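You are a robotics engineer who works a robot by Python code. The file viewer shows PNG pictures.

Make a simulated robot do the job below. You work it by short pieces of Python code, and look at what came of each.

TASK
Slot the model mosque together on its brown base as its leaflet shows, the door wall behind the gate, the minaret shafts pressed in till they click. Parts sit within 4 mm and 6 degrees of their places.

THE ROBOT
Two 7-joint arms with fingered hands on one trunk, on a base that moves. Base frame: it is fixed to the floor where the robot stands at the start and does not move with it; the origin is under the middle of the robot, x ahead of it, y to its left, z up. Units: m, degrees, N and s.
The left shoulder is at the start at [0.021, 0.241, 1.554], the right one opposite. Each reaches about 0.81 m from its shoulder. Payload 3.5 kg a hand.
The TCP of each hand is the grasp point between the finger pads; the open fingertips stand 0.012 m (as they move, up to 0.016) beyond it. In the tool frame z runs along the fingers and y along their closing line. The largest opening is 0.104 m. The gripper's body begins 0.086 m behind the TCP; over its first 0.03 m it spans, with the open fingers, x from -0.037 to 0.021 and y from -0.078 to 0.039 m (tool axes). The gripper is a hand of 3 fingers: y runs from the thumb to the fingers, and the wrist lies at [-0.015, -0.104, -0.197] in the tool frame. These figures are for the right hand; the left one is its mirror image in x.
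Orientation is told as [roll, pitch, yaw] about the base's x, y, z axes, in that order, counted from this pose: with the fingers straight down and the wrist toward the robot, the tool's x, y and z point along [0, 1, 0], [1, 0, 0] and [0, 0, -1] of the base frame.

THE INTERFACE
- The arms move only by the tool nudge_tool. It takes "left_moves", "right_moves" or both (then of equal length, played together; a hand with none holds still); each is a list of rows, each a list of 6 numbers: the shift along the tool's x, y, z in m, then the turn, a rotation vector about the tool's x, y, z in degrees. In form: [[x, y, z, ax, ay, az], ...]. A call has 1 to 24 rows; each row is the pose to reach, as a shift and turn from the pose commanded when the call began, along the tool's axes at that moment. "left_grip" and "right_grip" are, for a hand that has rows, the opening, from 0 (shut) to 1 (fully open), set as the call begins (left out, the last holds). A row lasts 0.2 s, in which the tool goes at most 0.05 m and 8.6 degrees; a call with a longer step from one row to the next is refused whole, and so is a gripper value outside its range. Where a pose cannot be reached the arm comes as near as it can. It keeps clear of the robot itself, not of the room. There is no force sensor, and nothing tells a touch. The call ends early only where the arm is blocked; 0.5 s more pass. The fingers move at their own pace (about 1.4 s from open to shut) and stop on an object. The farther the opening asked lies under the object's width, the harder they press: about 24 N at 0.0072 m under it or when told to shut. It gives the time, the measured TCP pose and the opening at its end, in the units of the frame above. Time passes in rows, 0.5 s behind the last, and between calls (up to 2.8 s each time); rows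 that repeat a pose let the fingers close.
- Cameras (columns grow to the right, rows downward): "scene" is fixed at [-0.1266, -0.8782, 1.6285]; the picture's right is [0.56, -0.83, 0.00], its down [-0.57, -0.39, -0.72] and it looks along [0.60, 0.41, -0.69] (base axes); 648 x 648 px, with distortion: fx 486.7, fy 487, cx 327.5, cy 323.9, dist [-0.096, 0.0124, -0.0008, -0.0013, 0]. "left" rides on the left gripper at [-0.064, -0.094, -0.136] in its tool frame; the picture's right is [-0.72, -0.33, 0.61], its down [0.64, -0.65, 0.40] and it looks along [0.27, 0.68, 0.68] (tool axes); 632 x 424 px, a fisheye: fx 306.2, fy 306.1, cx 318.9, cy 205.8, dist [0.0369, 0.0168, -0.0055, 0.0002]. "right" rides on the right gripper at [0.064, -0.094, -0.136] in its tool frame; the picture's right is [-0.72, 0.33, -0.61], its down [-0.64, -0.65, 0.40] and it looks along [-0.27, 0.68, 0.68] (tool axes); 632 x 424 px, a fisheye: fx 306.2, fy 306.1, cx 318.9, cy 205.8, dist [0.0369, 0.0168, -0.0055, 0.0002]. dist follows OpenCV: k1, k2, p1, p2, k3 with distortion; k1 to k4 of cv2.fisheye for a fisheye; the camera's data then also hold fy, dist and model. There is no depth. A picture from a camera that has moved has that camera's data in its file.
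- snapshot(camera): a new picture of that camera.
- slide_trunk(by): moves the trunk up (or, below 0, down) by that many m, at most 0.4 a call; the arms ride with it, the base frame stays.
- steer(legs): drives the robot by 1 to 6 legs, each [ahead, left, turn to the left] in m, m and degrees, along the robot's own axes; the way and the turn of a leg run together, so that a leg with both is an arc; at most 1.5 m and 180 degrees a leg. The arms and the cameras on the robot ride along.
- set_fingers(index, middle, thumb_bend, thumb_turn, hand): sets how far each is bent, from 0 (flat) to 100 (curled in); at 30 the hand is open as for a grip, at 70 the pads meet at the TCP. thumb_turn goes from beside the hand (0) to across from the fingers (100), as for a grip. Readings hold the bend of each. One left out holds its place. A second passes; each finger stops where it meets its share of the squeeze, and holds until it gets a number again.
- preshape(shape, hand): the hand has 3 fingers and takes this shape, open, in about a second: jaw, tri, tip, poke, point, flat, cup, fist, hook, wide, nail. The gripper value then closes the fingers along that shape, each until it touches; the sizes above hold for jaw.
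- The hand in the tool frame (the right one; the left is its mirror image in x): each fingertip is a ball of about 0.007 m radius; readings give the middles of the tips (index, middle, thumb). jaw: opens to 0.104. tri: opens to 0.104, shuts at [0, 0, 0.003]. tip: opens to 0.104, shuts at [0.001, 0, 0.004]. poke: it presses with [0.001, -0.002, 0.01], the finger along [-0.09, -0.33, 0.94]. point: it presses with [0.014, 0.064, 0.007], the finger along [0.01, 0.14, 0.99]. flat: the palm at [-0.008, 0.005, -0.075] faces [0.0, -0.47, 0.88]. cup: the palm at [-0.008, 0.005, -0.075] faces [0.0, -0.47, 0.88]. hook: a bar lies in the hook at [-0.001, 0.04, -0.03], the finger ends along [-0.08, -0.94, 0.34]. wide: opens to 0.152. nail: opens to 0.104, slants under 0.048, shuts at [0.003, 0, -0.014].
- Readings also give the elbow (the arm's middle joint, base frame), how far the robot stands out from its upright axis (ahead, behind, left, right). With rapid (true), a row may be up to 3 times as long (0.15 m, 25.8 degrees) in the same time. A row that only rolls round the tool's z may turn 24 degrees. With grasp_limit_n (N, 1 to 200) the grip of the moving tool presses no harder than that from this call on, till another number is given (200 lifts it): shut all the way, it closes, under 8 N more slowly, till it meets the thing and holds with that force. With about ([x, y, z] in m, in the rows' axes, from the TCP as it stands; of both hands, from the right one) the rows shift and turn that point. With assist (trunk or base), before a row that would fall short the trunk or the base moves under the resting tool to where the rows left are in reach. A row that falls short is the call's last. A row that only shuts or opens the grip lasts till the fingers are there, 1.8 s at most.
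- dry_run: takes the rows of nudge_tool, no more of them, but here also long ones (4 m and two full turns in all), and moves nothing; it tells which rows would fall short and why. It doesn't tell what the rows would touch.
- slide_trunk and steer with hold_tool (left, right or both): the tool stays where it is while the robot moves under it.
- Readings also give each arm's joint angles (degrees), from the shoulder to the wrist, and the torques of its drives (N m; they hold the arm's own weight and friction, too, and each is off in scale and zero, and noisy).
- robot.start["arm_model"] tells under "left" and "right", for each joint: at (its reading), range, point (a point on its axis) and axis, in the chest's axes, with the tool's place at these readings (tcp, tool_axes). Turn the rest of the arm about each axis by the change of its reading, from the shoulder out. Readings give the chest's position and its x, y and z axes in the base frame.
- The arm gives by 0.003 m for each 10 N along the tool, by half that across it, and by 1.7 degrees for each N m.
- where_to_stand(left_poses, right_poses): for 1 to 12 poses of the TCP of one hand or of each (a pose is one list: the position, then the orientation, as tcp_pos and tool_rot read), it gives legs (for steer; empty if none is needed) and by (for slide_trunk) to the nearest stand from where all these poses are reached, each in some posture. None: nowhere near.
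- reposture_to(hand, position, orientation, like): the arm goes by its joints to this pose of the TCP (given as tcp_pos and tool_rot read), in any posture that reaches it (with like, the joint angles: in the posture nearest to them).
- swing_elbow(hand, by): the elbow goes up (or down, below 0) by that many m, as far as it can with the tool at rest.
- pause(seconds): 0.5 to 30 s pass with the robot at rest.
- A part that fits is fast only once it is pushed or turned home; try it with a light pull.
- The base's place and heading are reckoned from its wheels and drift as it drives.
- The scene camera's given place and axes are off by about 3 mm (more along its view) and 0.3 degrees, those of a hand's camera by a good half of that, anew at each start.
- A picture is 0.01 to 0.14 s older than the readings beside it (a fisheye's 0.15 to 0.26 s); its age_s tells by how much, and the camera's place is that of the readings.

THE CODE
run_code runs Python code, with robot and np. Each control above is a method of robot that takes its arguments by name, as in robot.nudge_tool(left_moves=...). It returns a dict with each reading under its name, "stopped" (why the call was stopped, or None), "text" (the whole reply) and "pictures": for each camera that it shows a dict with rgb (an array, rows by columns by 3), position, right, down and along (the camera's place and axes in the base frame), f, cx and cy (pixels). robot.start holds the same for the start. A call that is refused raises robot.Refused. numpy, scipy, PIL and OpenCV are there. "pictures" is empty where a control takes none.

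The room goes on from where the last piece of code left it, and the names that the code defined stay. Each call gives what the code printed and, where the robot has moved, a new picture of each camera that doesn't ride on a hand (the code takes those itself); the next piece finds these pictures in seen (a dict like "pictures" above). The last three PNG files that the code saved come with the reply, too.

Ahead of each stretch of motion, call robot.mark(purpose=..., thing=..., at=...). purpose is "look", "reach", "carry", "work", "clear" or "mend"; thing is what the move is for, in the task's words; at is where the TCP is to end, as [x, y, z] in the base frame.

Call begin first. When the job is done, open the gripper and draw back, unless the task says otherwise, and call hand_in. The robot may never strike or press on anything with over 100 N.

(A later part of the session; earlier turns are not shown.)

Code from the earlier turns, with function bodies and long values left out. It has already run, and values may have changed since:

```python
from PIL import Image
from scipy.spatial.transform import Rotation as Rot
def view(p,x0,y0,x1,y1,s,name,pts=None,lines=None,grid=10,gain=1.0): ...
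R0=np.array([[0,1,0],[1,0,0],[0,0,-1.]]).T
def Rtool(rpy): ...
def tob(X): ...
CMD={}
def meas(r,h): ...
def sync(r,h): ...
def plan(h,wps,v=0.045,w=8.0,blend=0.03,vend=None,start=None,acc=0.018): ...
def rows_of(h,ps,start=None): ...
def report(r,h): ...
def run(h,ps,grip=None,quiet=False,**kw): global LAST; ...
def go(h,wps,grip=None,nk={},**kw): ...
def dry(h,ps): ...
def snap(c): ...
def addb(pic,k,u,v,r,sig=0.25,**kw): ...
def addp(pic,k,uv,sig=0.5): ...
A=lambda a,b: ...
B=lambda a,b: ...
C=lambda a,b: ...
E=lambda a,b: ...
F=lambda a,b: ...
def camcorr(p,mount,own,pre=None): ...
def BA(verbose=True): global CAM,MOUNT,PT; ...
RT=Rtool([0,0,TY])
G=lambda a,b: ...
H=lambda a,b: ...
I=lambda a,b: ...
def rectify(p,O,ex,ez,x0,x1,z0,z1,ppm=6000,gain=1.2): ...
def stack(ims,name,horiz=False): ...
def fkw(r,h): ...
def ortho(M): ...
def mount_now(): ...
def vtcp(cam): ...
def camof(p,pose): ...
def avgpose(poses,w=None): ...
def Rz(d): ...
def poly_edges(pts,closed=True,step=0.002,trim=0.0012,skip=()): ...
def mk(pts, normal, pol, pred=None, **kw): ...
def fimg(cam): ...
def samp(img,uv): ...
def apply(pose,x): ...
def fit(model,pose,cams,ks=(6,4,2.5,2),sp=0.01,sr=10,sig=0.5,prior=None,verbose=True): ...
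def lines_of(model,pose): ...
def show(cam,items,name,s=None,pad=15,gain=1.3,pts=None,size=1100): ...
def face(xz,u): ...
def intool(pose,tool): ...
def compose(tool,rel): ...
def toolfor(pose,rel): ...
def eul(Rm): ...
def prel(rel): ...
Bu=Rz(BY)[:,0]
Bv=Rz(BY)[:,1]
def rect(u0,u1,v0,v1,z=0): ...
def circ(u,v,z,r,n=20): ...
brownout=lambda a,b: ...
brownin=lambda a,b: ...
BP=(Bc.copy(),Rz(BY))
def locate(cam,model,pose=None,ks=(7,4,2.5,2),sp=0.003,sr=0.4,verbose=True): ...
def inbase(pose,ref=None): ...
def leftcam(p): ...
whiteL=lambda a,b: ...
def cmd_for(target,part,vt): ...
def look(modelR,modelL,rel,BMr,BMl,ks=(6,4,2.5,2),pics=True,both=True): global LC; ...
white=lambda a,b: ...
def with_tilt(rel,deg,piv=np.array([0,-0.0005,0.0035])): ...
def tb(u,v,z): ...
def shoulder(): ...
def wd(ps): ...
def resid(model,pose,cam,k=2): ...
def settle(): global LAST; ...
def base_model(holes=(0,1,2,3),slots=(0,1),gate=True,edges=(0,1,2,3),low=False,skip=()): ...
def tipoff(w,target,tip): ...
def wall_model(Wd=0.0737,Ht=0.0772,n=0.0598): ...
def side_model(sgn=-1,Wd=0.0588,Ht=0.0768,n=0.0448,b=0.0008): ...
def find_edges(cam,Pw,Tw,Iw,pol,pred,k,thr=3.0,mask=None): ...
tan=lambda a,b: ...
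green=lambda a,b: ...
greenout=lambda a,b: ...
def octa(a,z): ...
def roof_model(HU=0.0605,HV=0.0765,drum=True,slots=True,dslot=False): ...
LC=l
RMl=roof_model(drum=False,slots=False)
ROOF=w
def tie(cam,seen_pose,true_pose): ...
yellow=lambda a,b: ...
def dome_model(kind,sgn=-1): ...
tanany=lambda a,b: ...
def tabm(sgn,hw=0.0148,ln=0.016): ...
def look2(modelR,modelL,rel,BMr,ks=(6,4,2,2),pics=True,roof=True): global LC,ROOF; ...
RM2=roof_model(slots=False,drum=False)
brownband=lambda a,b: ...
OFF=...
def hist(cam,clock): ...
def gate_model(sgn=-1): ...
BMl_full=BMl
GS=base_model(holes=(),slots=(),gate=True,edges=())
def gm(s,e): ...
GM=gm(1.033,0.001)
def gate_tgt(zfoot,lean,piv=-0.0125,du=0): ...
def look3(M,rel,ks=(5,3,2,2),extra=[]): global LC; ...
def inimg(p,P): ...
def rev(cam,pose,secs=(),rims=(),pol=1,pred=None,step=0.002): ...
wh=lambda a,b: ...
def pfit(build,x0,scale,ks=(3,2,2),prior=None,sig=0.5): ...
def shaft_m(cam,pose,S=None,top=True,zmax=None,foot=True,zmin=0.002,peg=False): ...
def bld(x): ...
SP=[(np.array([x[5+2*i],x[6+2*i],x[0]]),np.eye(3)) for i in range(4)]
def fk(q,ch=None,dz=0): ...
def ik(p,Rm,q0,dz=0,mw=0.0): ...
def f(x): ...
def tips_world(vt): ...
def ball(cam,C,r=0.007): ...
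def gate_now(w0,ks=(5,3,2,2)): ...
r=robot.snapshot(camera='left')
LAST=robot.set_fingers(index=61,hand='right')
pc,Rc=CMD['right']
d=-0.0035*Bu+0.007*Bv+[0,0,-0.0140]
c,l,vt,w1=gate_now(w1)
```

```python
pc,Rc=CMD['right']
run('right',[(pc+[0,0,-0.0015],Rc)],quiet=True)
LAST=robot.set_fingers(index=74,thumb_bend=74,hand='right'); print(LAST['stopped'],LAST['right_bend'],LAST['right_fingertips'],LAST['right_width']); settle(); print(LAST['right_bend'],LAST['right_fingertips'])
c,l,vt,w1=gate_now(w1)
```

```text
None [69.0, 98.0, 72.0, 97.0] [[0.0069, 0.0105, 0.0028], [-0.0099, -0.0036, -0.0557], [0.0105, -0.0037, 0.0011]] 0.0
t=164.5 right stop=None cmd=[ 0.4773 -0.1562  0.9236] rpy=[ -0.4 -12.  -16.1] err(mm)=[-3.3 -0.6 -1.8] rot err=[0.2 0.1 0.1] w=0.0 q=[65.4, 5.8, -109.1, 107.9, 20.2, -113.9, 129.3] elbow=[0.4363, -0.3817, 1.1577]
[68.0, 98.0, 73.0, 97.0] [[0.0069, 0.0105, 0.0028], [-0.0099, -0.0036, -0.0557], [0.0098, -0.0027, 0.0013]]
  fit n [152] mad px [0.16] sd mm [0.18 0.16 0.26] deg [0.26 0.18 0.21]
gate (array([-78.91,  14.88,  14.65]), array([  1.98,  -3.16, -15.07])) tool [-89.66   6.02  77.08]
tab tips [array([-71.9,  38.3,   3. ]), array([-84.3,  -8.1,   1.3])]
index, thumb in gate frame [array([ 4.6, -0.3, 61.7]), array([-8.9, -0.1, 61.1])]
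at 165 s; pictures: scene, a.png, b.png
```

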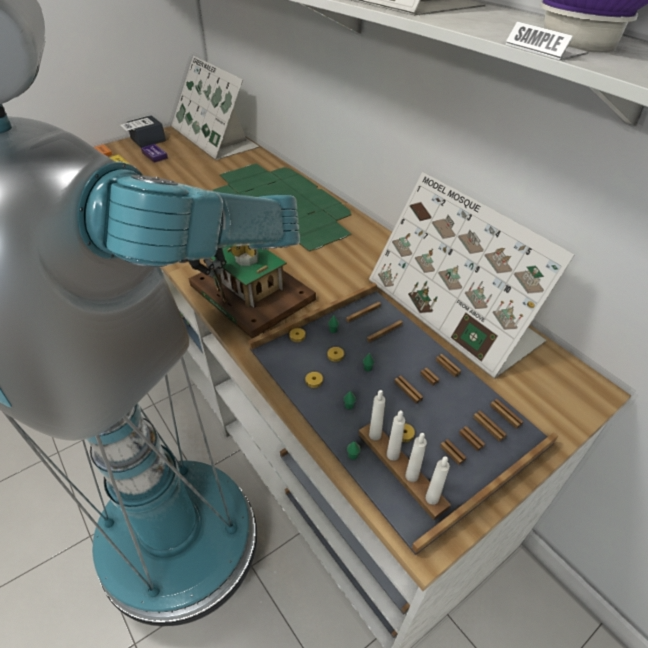

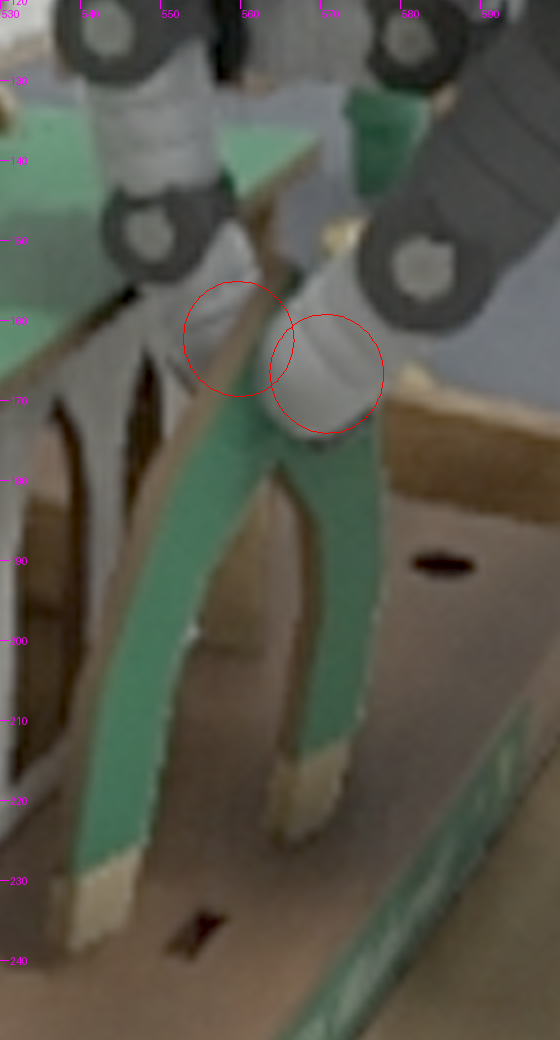

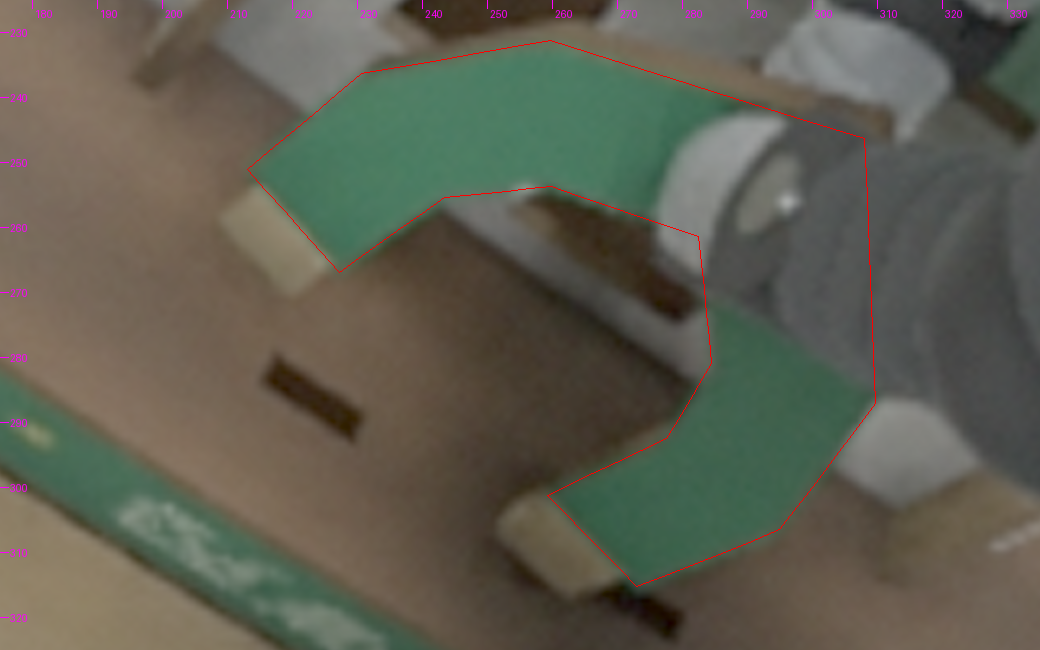

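```python
w=fit([GM,GM],w1,[c,l],ks=(3,2,2)); print(inbase(w)); rel=intool(w,vt); prel(rel)
pc,Rc=CMD['right']
p1,R1=cmd_for(gate_tgt(0.0175,2.0),w,vt); print(p1-pc,eul(R1@R0.T))
ps=plan('right',[(pc+[0,0,0.004],Rc,0.004),(p1,R1,0.008)],w=5,v=0.008,blend=0.002); print(len(ps))
robot.mark(purpose='mend',thing='gate',at=list(p1))
run('right',ps); settle(); print(LAST['right_fingertips'])
c,l,vt,w=look3(GM,rel,ks=(7,4,3,2,2)); rel=intool(w,vt)
for s in(1,-1): print('tab tip',(tob(w[0]+w[1]@[0,s*0.024,-0.0125])*1000).round(2))
show(c,[(GS,BP),(GM,w)],'a.png',gain=1.6); view(l,500,100,620,260,7,'b.png',gain=1.6,lines=lines_of(GM,w))
```

```text
fit n [152, 150] mad px [0.17, 0.12] sd mm [0.07 0.1  0.11] deg [0.22 0.12 0.13]
(array([-79.42,  15.21,  15.55]), array([  2.02,  -3.66, -14.73]))
  in hand: pos(mm; u,v,z) [ -3.42  10.56 -62.06] rot [  0.38   8.28 -11.02]
[-0.0016 -0.0153  0.0025] [-2.1246 -9.9919 -1.175 ]
4
t=165.7 right stop=None cmd=[ 0.4757 -0.1716  0.9261] rpy=[ -2.1 -10.   -1.2] err(mm)=[-2.1  0.7 -1.7] rot err=[-0.1  0.1  0.3] w=0.0 q=[71.1, 12.6, -114.5, 116.9, 18.0, -104.0, 121.8] elbow=[0.4525, -0.4174, 1.184]
t=166.2 right stop=None cmd=[ 0.4757 -0.1716  0.9261] rpy=[ -2.1 -10.   -1.2] err(mm)=[-2.   0.9 -1.5] rot err=[-0.2 -0.   0. ] w=0.0 q=[71.1, 12.6, -114.4, 116.9, 18.1, -104.0, 121.8] elbow=[0.4525, -0.4174, 1.184]
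[[0.0069, 0.0105, 0.0028], [-0.0099, -0.0036, -0.0557], [0.0098, -0.0027, 0.0013]]
tool err [-1.22  0.6  -1.72] [-0.48 -0.11 -0.  ] tool [-86.69  -8.84  79.33]
  fit n [153, 134] mad px [0.14, 0.14] sd mm [0.08 0.08 0.1 ] deg [0.2  0.13 0.11]
part (array([-82.03,   0.81,  17.06]), array([ 0.2 , -0.94, -1.48]))
  in hand: pos(mm; u,v,z) [ -4.55  11.38 -61.98] rot [  0.51   9.49 -12.61]
tab tip [[-81.2   24.84   4.65]]
tab tip [[-82.44 -23.14   4.48]]
at 166 s; pictures: scene, a.png, b.png
```

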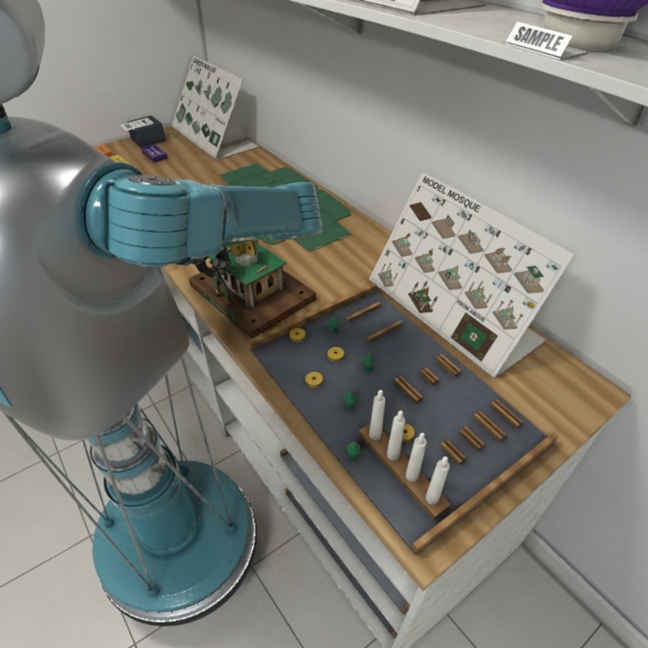

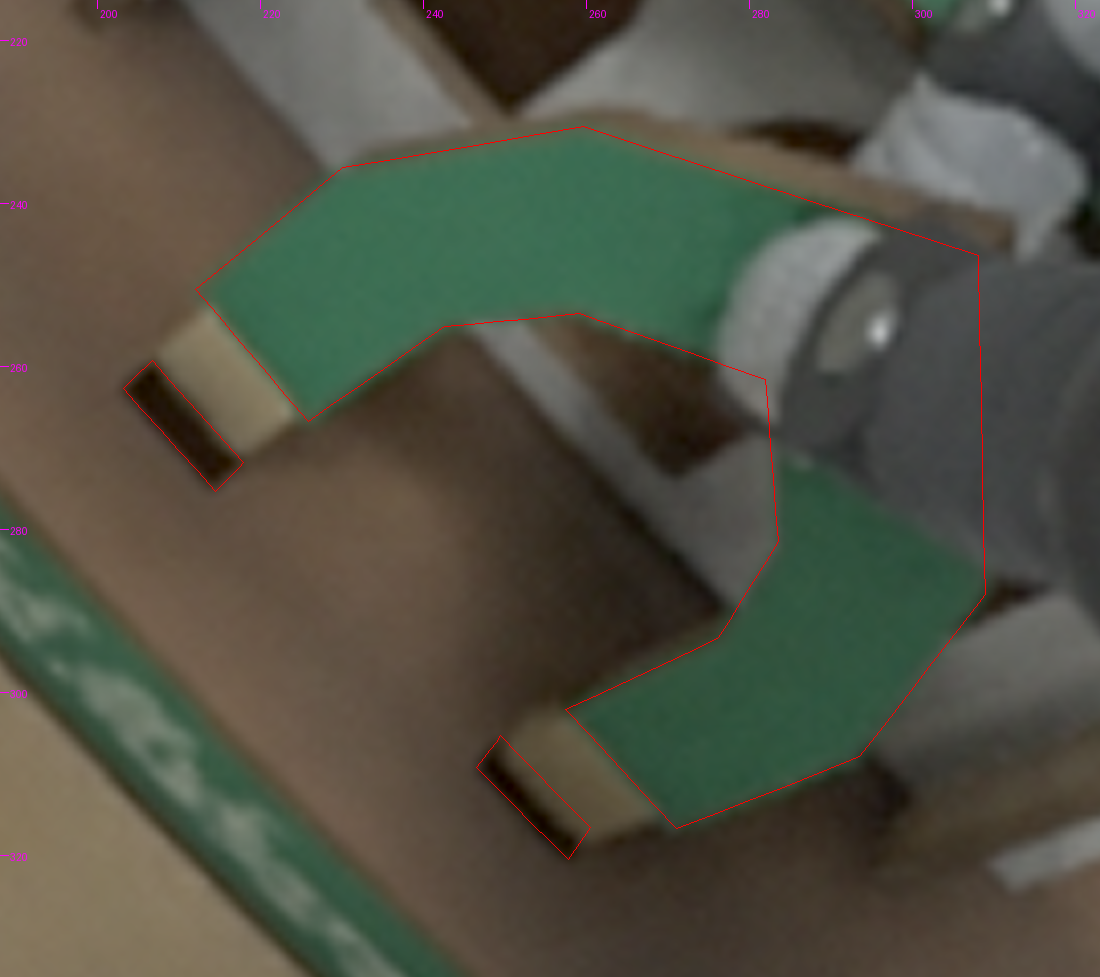

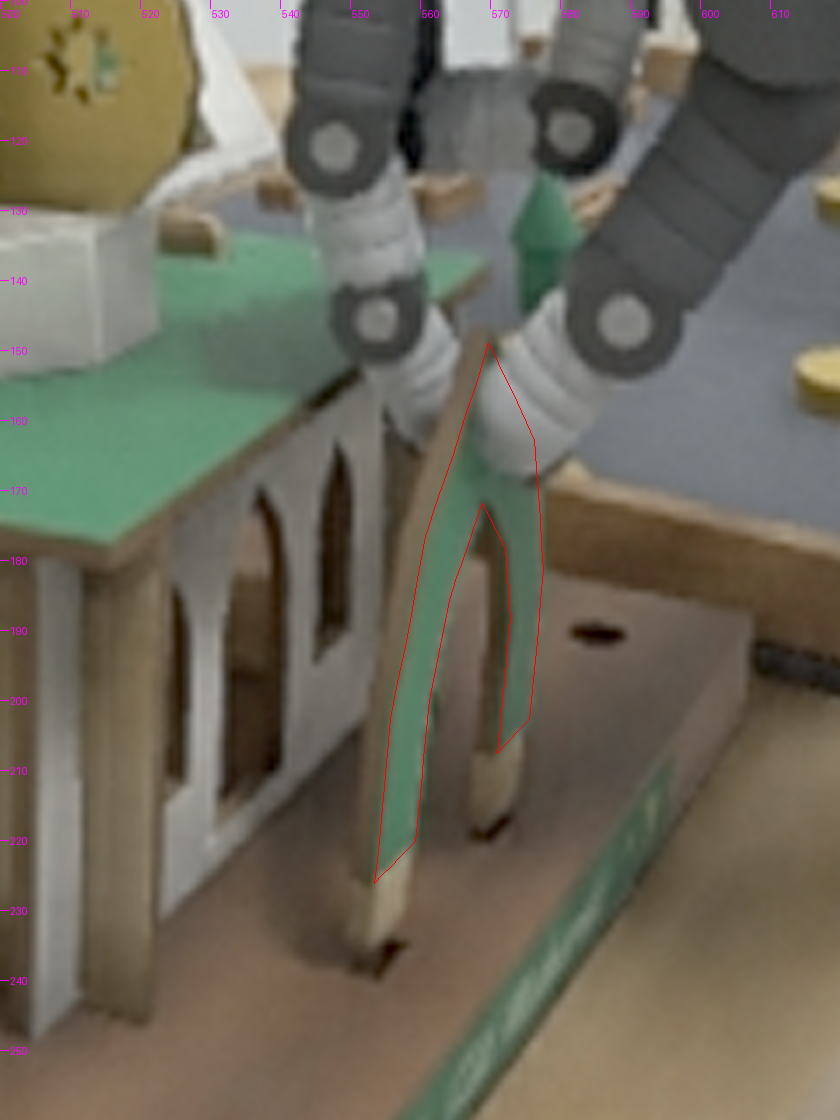

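```python
pa,Ra=cmd_for(gate_tgt(0.0148,1.5,du=-0.0001),w,vt); pb,Rb=cmd_for(gate_tgt(0.0085,1.5,du=-0.0001),w,vt)
run('right',[(pa,Ra),((pa+pb)/2+[0,0,0.0005],Ra),(pb,Rb)]); settle()
c,l,vt,w=look3(GM,rel,ks=(4,3,2,2)); rel=intool(w,vt)
for s in(1,-1): print('tab tip',(tob(w[0]+w[1]@[0,s*0.024,-0.0125])*1000).round(2))
show(c,[(GS,BP),(GM,w)],'a.png',gain=1.6,size=800); view(l,500,100,620,260,7,'b.png',gain=1.6)
```

```text
t=167.3 right stop=None cmd=[ 0.4751 -0.1721  0.9175] rpy=[ -2.4 -10.5   0.4] err(mm)=[-2.  -1.2 -1.7] rot err=[-0.2  0.2 -0. ] w=0.0 q=[70.6, 12.7, -115.9, 116.4, 16.4, -102.8, 121.3] elbow=[0.4538, -0.4173, 1.1798]
t=167.8 right stop=None cmd=[ 0.4751 -0.1721  0.9175] rpy=[ -2.4 -10.5   0.4] err(mm)=[-2.  -1.1 -1.8] rot err=[-0.2  0.2 -0. ] w=0.0 q=[70.6, 12.7, -115.8, 116.4, 16.5, -102.8, 121.3] elbow=[0.4538, -0.4173, 1.1798]
tool err [-1.94  0.39 -1.2 ] [-0.58  0.1  -0.04] tool [-87.81  -9.92  71.26]
  fit n [153, 102] mad px [0.17, 0.09] sd mm [0.09 0.09 0.1 ] deg [0.21 0.14 0.13]
part (array([-82.93,  -0.47,   9.02]), array([-0.2 , -1.42, -0.08]))
  in hand: pos(mm; u,v,z) [ -4.47  11.42 -61.95] rot [  0.44   9.38 -12.67]
tab tip [[-82.58  23.49  -3.57]]
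tab tip [[-82.65 -24.51  -3.39]]
at 168 s; pictures: scene, a.png, b.png
```

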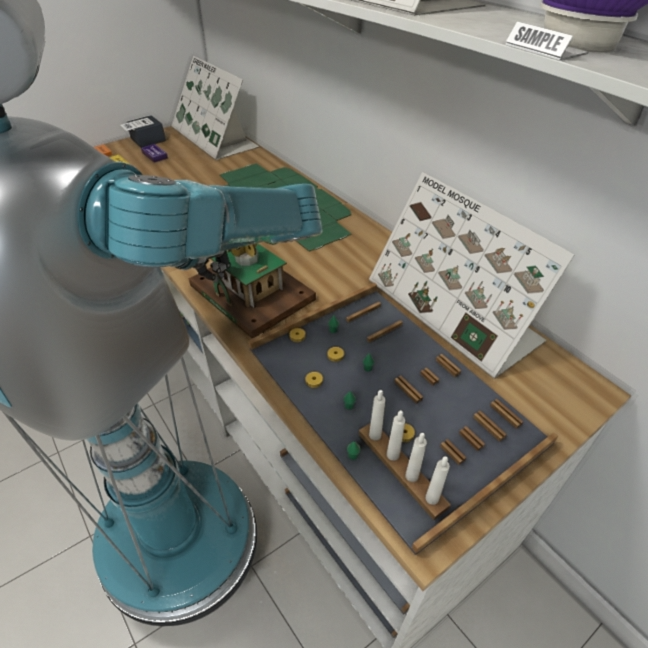

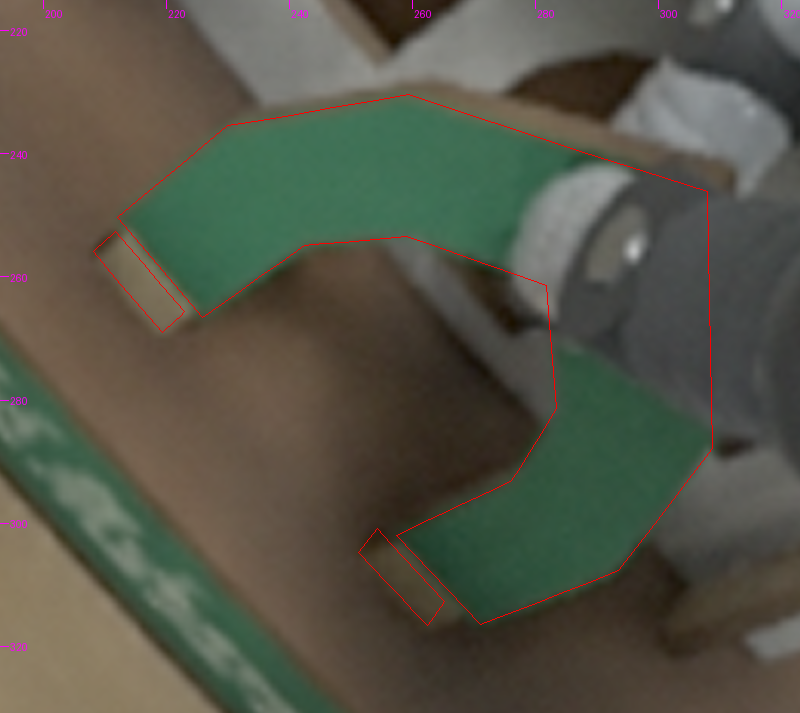

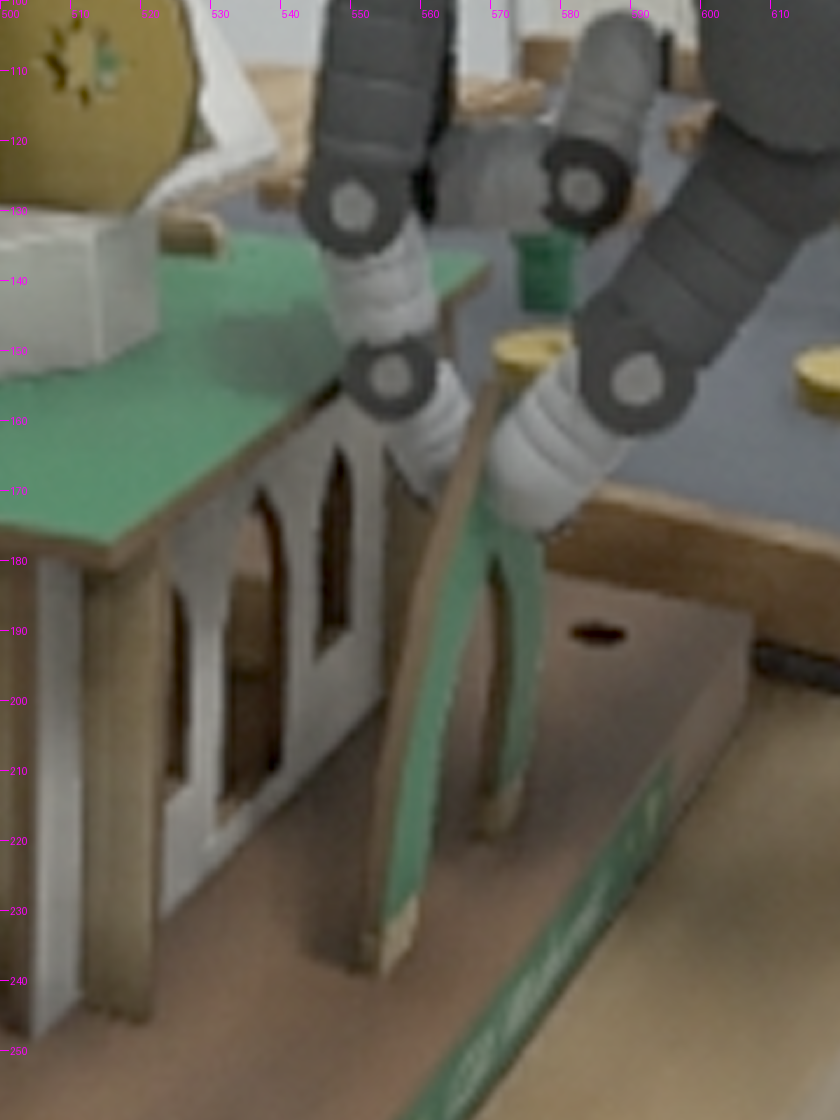

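```python
pa,Ra=cmd_for(gate_tgt(0.0062,1.2,du=-0.0001),w,vt); pb,Rb=cmd_for(gate_tgt(-0.0003,1.0,du=-0.0001),w,vt)
robot.mark(purpose='work',thing='gate',at=list(pb))
run('right',[(pa,Ra),((pa+pb)/2-[0,0,0.0005],Rb),(pb,Rb)]); settle()
c,l,vt,w=look3(GM,rel,ks=(4,3,2,2)); rel=intool(w,vt); print(LAST['right_fingertips'],LAST['right_bend'])
show(c,[(GS,BP),(GM,w)],'a.png',gain=1.6,size=800); view(l,500,100,620,260,7,'b.png',gain=1.6)
```

```text
t=168.6 right stop=None cmd=[ 0.4765 -0.1722  0.9082] rpy=[ -2.1 -10.1   0.4] err(mm)=[-2.3 -0.5 -0.9] rot err=[-0.1  0.1  0. ] w=0.0 q=[69.8, 13.0, -116.3, 115.1, 15.5, -101.2, 121.4] elbow=[0.4519, -0.4215, 1.1774]
t=169.1 right stop=None cmd=[ 0.4765 -0.1722  0.9082] rpy=[ -2.1 -10.1   0.4] err(mm)=[-2.5 -0.4 -0.8] rot err=[0.  0.1 0. ] w=0.0 q=[69.8, 13.0, -116.3, 115.1, 15.5, -101.2, 121.5] elbow=[0.4519, -0.4215, 1.1774]
tool err [-1.53  0.09 -0.45] [-0.41  0.04 -0.09] tool [-85.97  -9.88  62.7 ]
  fit n [156, 134] mad px [0.16, 0.13] sd mm [0.08 0.08 0.1 ] deg [0.2  0.14 0.12]
part (array([-82.2 ,  -0.34,   0.49]), array([-0.08, -0.31, -0.34]))
  in hand: pos(mm; u,v,z) [ -5.19  11.26 -61.82] rot [  0.14  10.1  -12.94]
[[0.0069, 0.0105, 0.0028], [-0.0099, -0.0036, -0.0557], [0.0098, -0.0027, 0.0013]] [68.0, 98.0, 74.0, 97.0]
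at 169 s; pictures: scene, a.png, b.png
```

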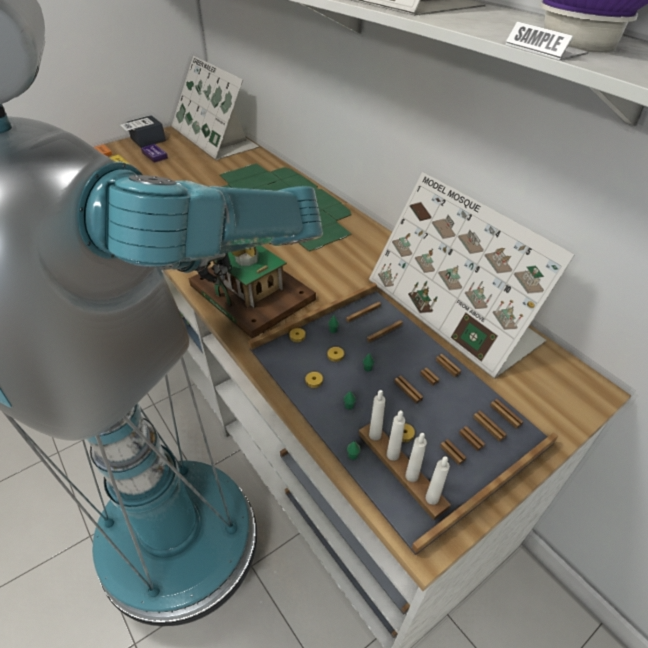

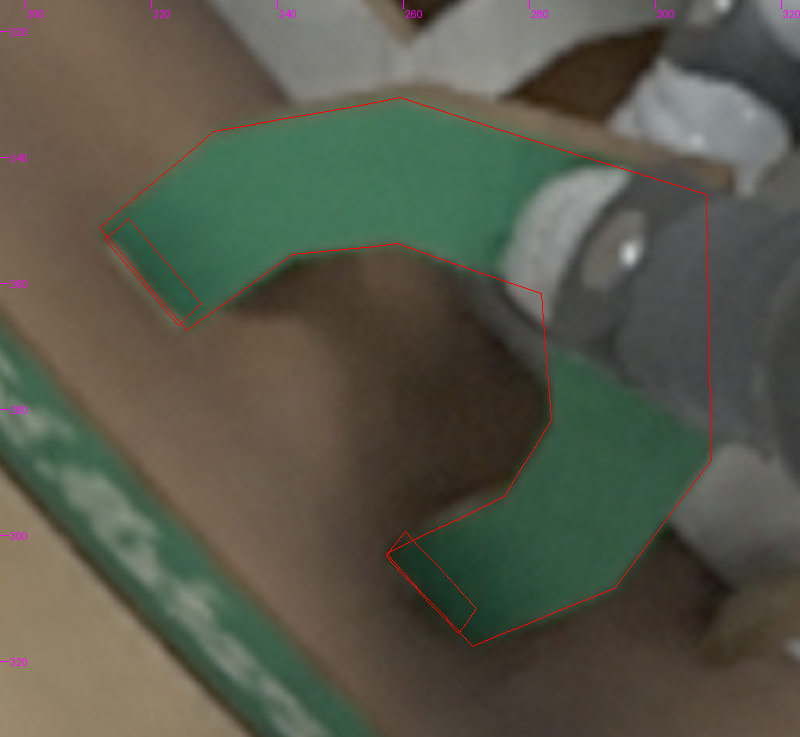

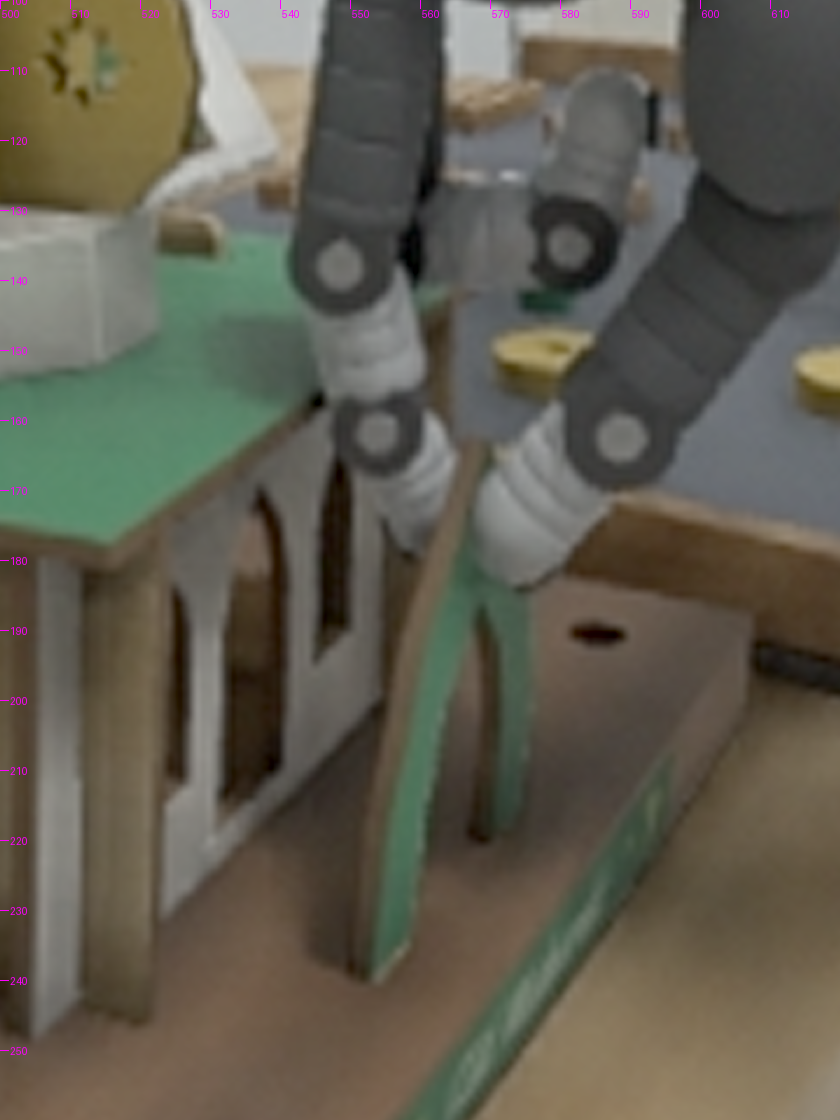

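```python
robot.mark(purpose='clear',thing='gate',at=list(CMD['right'][0]+[0,0,0.09]))
LAST=robot.set_fingers(index=66,thumb_bend=58,hand='right'); print(LAST['stopped'],LAST['right_bend'],LAST['right_fingertips'])
c,l,vt,w=look3(GM,rel,ks=(4,3,2,2))
view(l,500,100,620,260,7,'b.png',gain=1.6)
```

```text
None [67.0, 98.0, 57.0, 95.0] [[0.0073, 0.0123, 0.0034], [-0.0099, -0.0036, -0.0557], [0.0111, -0.0259, 0.003]]
tool err [-1.4   0.05 -0.96] [-0.34 -0.01 -0.05] tool [-85.83  -9.9   62.19]
  fit n [119, 152] mad px [0.18, 0.16] sd mm [0.09 0.09 0.1 ] deg [0.17 0.13 0.13]
part (array([-82.45,  -0.42,   1.11]), array([ 0.57, -2.14,  0.2 ]))
  in hand: pos(mm; u,v,z) [ -5.43  11.13 -60.65] rot [  0.79   8.3  -12.45]
at 170 s; pictures: scene, b.png
```

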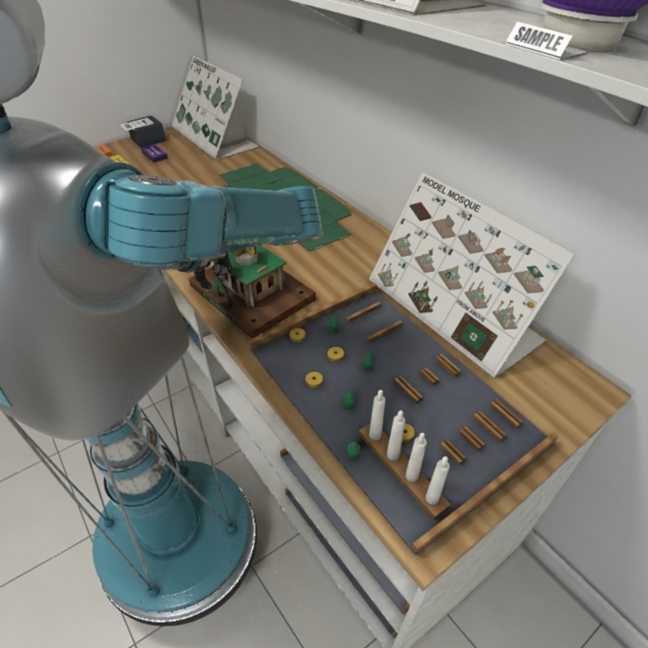

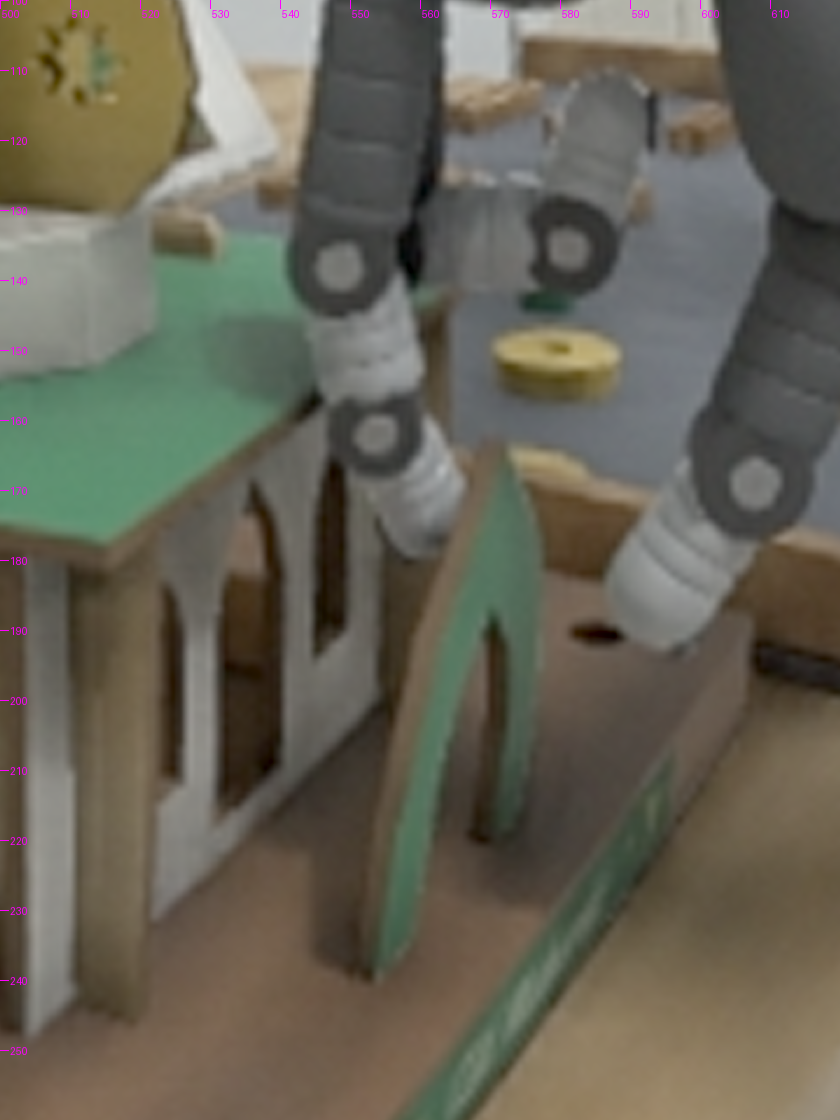

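```python
pc,Rc=CMD['right']; piv=np.array([0.0073,0.0123,0.0034]); c0=pc+Rc@piv
ps=[]
for a,dz in ((3.5,0),(7,0.0005),(8,0.003),(8,0.009),(8,0.018),(8,0.027)):
    Rr=Rot.from_rotvec(-np.radians(a)*Bv).as_matrix()@Rc; ps.append((c0+[0,0,dz]-Rr@piv,Rr))
dry('right',ps)
run('right',ps); settle()
c,l,vt,w=look3(GM,intool(w,(vt[0]+ps[-1][0]-pc,ps[-1][1]@Rc.T@vt[1])),ks=(4,3,2,2))
ROOF=fit([RM2,RMl],ROOF,[c,l],ks=(3,2,2),sp=0.002,sr=1); print('roof',inbase(ROOF))
view(l,400,30,632,330,3.5,'b.png',gain=1.6)
```

```text
every row is in reach
right fingertips at the last pose, as now bent (base frame): [[0.487, -0.166, 0.933], [0.454, -0.178, 0.984], [0.451, -0.163, 0.921]]
t=172.0 right stop=None cmd=[ 0.4764 -0.1722  0.9337] rpy=[ -4.  -17.9   0.8] err(mm)=[-1.1 -0.  -2.8] rot err=[ 0.2 -0.1  0.1] w=0.023 q=[70.5, 9.8, -118.5, 117.3, 11.3, -110.3, 122.9] elbow=[0.4485, -0.4033, 1.1763]
t=172.5 right stop=None cmd=[ 0.4764 -0.1722  0.9337] rpy=[ -4.  -17.9   0.8] err(mm)=[-1.2 -0.  -2.6] rot err=[ 0.2 -0.1  0.1] w=0.023 q=[70.5, 9.8, -118.5, 117.3, 11.3, -110.4, 122.8] elbow=[0.4485, -0.4033, 1.1763]
tool err [-1.62  0.44 -2.27] [-0.05 -0.06 -0.08] tool [-86.23  -9.57  86.35]
  fit n [157, 167] mad px [0.21, 0.14] sd mm [0.08 0.08 0.09] deg [0.18 0.13 0.12]
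part (array([-82.13,  -0.4 ,  -0.16]), array([0.77, 1.3 , 0.04]))
  in hand: pos(mm; u,v,z) [-20.92  13.93 -83.39] rot [  0.69  19.73 -12.59]
  fit n [85, 110] mad px [0.11, 0.09] sd mm [0.19 0.08 0.1 ] deg [0.07 0.06 0.11]
roof (array([ 0.64, -0.06, 79.56]), array([ 0.02, -0.18,  0.35]))
at 173 s; pictures: scene, b.png
```

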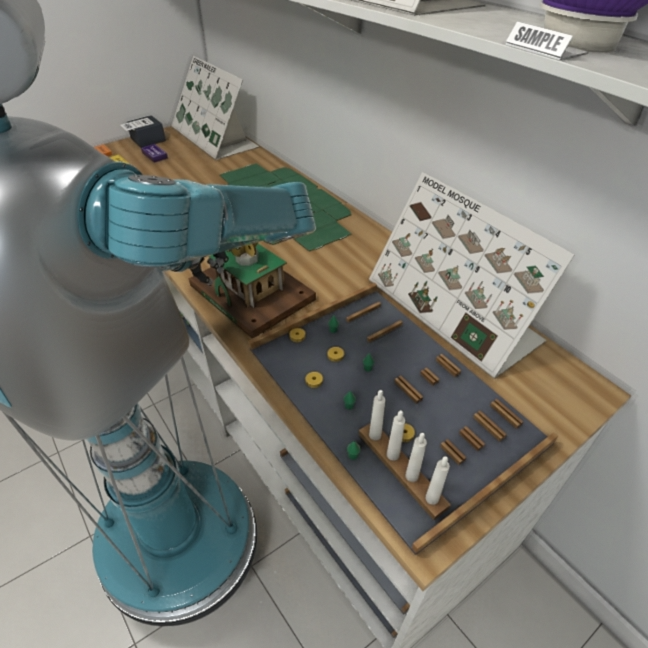

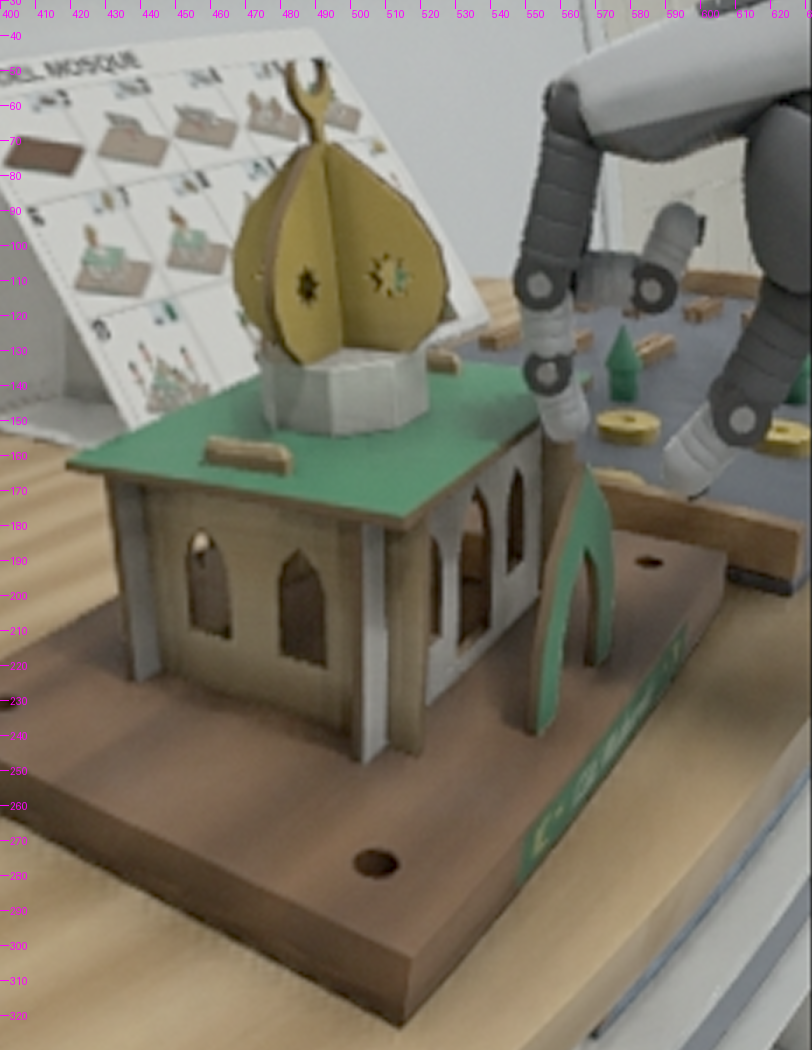

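```python
GATE=w
b4={h:meas(LAST,h) for h in('left','right')}
robot.mark(purpose='clear',thing='gate',at=list(CMD['right'][0]+[0,0,0.06]))
LAST=robot.slide_trunk(by=0.06); print(LAST['stopped'])
for h in('left','right'):
    p,Rm=meas(LAST,h); print(h,((p-b4[h][0])*1000).round(1),np.degrees(Rot.from_matrix(Rm@b4[h][1].T).as_rotvec()).round(2),LAST[h+'_joint angles'])
print(LAST['chest position'],LAST['chest axes'],shoulder())
Lp=snap('left'); Image.fromarray(Lp['rgb']).save('a.png')
```

```text
None
left [ 0.5 -0.7 58.5] [0. 0. 0.] [58.0, 49.7, -91.4, 69.7, -2.3, 35.9, 93.6]
right [-0.6 -1.5 61. ] [-0.2   0.3  -0.06] [27.4, 15.9, -77.0, 116.2, -27.2, -102.3, 75.9]
[0.1177, -0.1802, 1.3688] [[0.9897, 0.1392, -0.0344], [-0.1393, 0.9903, -0.0001], [0.034, 0.0049, 0.9994]] [ 0.171  -0.4156  1.3681]
at 174 s; pictures: scene, a.png
```

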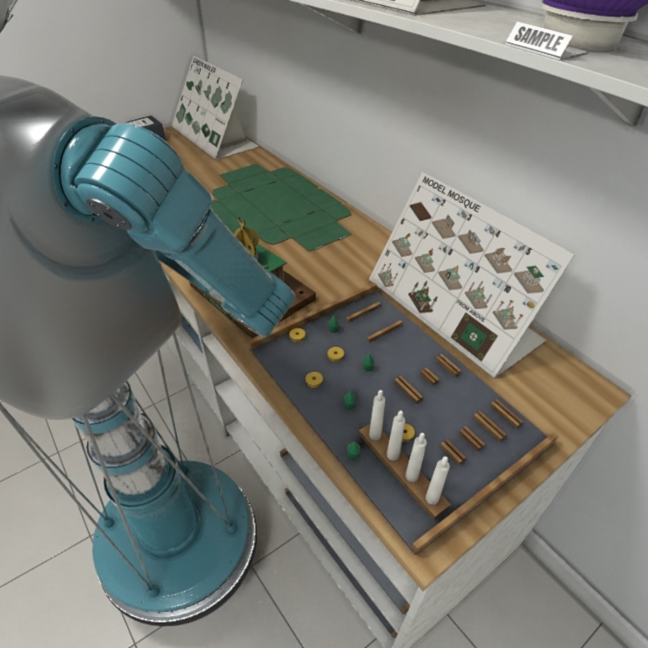

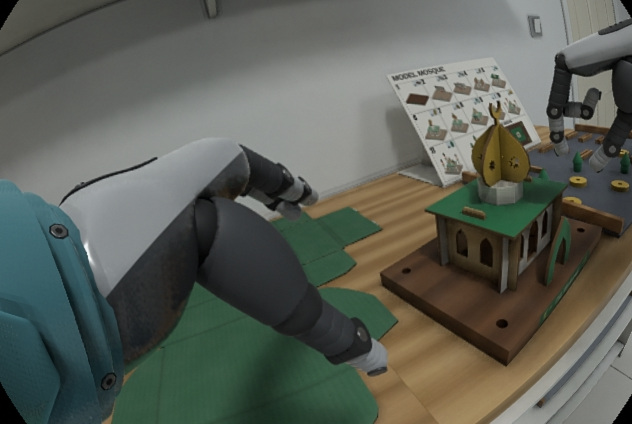

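```python
for h in('left','right'): CMD[h]=(CMD[h][0]+[0,0,0.06],CMD[h][1])
print(LAST['right_elbow'])
LC=dict(LC); LC['position']=LC['position']+[0.0005,-0.0007,0.059]
BMl=base_model(holes=(0,1,3),slots=(),gate=False,edges=(1,2,3),low=True)
print([(e['pol'],len(e['P'])) for e in BMl],[(e['pol'],len(e['P'])) for e in BMl_full])
BMl=BMl_full[:6]
l=locate(leftcam(Lp),BMl,ks=(7,4,2,2)); LC=l; print(tob(l['position']))
show(l,[(BMl,BP),(RMl,ROOF),(GM,GATE)],'a.png')
SHOFF=np.array([-0.0025,0.001])   # shaft axis in the tool's x, y
HG=0.0955                          # TCP height over the shaft's foot
def shaft_tcp(foot,Rm): return foot+Rm@np.array([-SHOFF[0],-SHOFF[1],-HG])
hv=shaft_tcp(SP[0][0],RT)-OFF; hv[2]=1.002
p0=CMD['right'][0]
wps=[(tb(0.53,-0.12,1.0),Rtool([0,-8,-8])),(tb(0.635,-0.30,1.005),Rtool([0,0,-18])),(hv,RT)]
ps=plan('right',wps,blend=0.08); print(len(ps),wd(ps)); dry('right',ps)
```

```text
[0.3096, -0.4529, 1.0996]
[(-1, 53), (1, 39), (1, 53), (-1, 20), (-1, 20), (-1, 20)] [(-1, 53), (1, 39), (1, 53), (-1, 20), (-1, 20), (-1, 20), (-1, 10), (-1, 10)]
  fit n [135] mad px [0.11] sd mm [0.24 0.43 0.32] deg [0.11 0.09 0.07]
   model seen off by [ 1.37 -1.01 -1.24] [ 0.    0.07 -0.02]
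[[-0.1889  0.3134  0.2424]]
14 [0.34 0.32 0.29 0.27 0.25 0.25 0.25 0.26 0.26 0.27 0.27 0.28 0.29 0.29]
every row is in reach
right fingertips at the last pose, as now bent (base frame): [[0.364, -0.663, 0.998], [0.343, -0.671, 1.057], [0.329, -0.647, 0.999]]
at 174 s; pictures: scene, a.png
```

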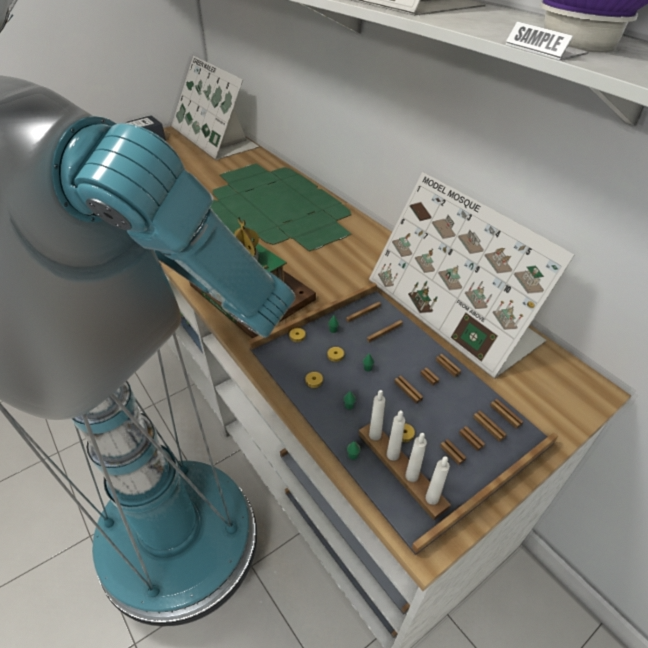

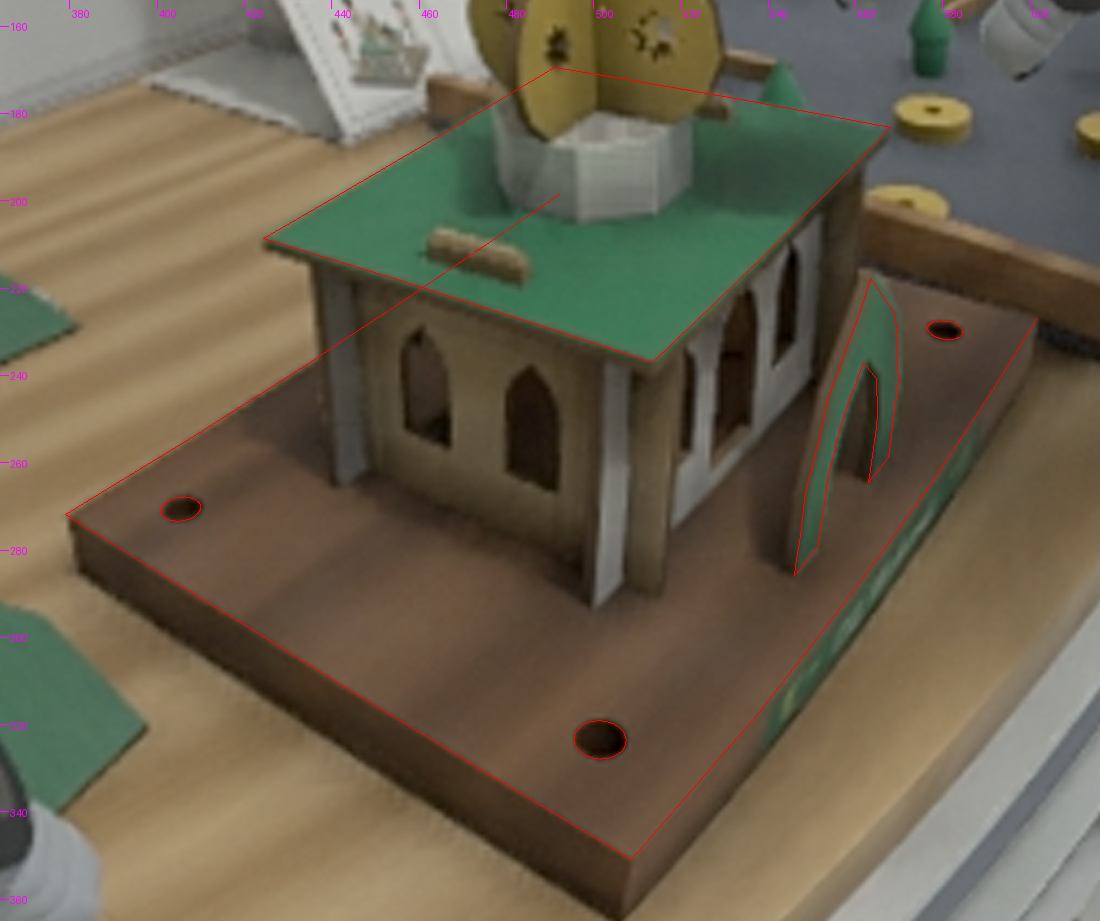

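```python
wps=[(tb(0.545,-0.125,0.997),Rtool([0,-7,-8])),(tb(0.655,-0.30,1.002),Rtool([0,0,-18])),(hv,RT)]
ps=plan('right',wps,blend=0.08); print(len(ps),wd(ps).min())
robot.mark(purpose='reach',thing='minaret shaft',at=list(shaft_tcp(SP[0][0],RT)))
run('right',ps)
LAST=robot.preshape(shape='jaw',hand='right'); report(LAST,'right'); print(LAST['right_fingertips'])
Rp=snap('right')
s1=SP[0]
for ks in((8,5),(3,2)): s1=fit(shaft_m(Rp,s1),s1,[Rp],ks=ks,sp=0.003,sr=1)
print(s1[0],eul(s1[1]),SP[0][0])
show(Rp,[(shaft_m(Rp,s1),s1)],'a.png',pad=60,gain=1.1)
```

```text
14 0.26
t=177.1 right stop=None cmd=[ 0.351  -0.6631  1.002 ] rpy=[  0.    0.  -21.3] err(mm)=[-0.5 -1.  -0.6] rot err=[-0.2 -0.3  0.2] w=0.023 q=[9.4, 115.0, -85.1, 131.6, -32.0, -40.3, 148.1] elbow=[0.1978, -0.6992, 1.4663]
t=178.0 right stop=None cmd=[ 0.351  -0.6631  1.002 ] rpy=[  0.    0.  -21.3] err(mm)=[-0.8 -1.1 -0.6] rot err=[-0.2 -0.   0.2] w=0.0914 q=[9.4, 115.1, -85.1, 131.6, -31.9, -40.3, 148.0] elbow=[0.2017, -0.6982, 1.4676]
[[0.0063, 0.0551, 0.0042], [-0.0108, 0.0496, 0.0036], [0.0006, -0.0567, 0.0009]]
  fit n [153] mad px [0.13] sd mm [0.2  0.27 0.88] deg [0.17 0.12 1.  ]
  fit n [150] mad px [0.11] sd mm [0.2  0.28 0.91] deg [0.18 0.13 1.  ]
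[ 0.3499 -0.6659  0.8455] [ 0.1241 -0.1918 -0.0211] [ 0.3502 -0.6653  0.8476]
at 178 s; pictures: scene, a.png
```

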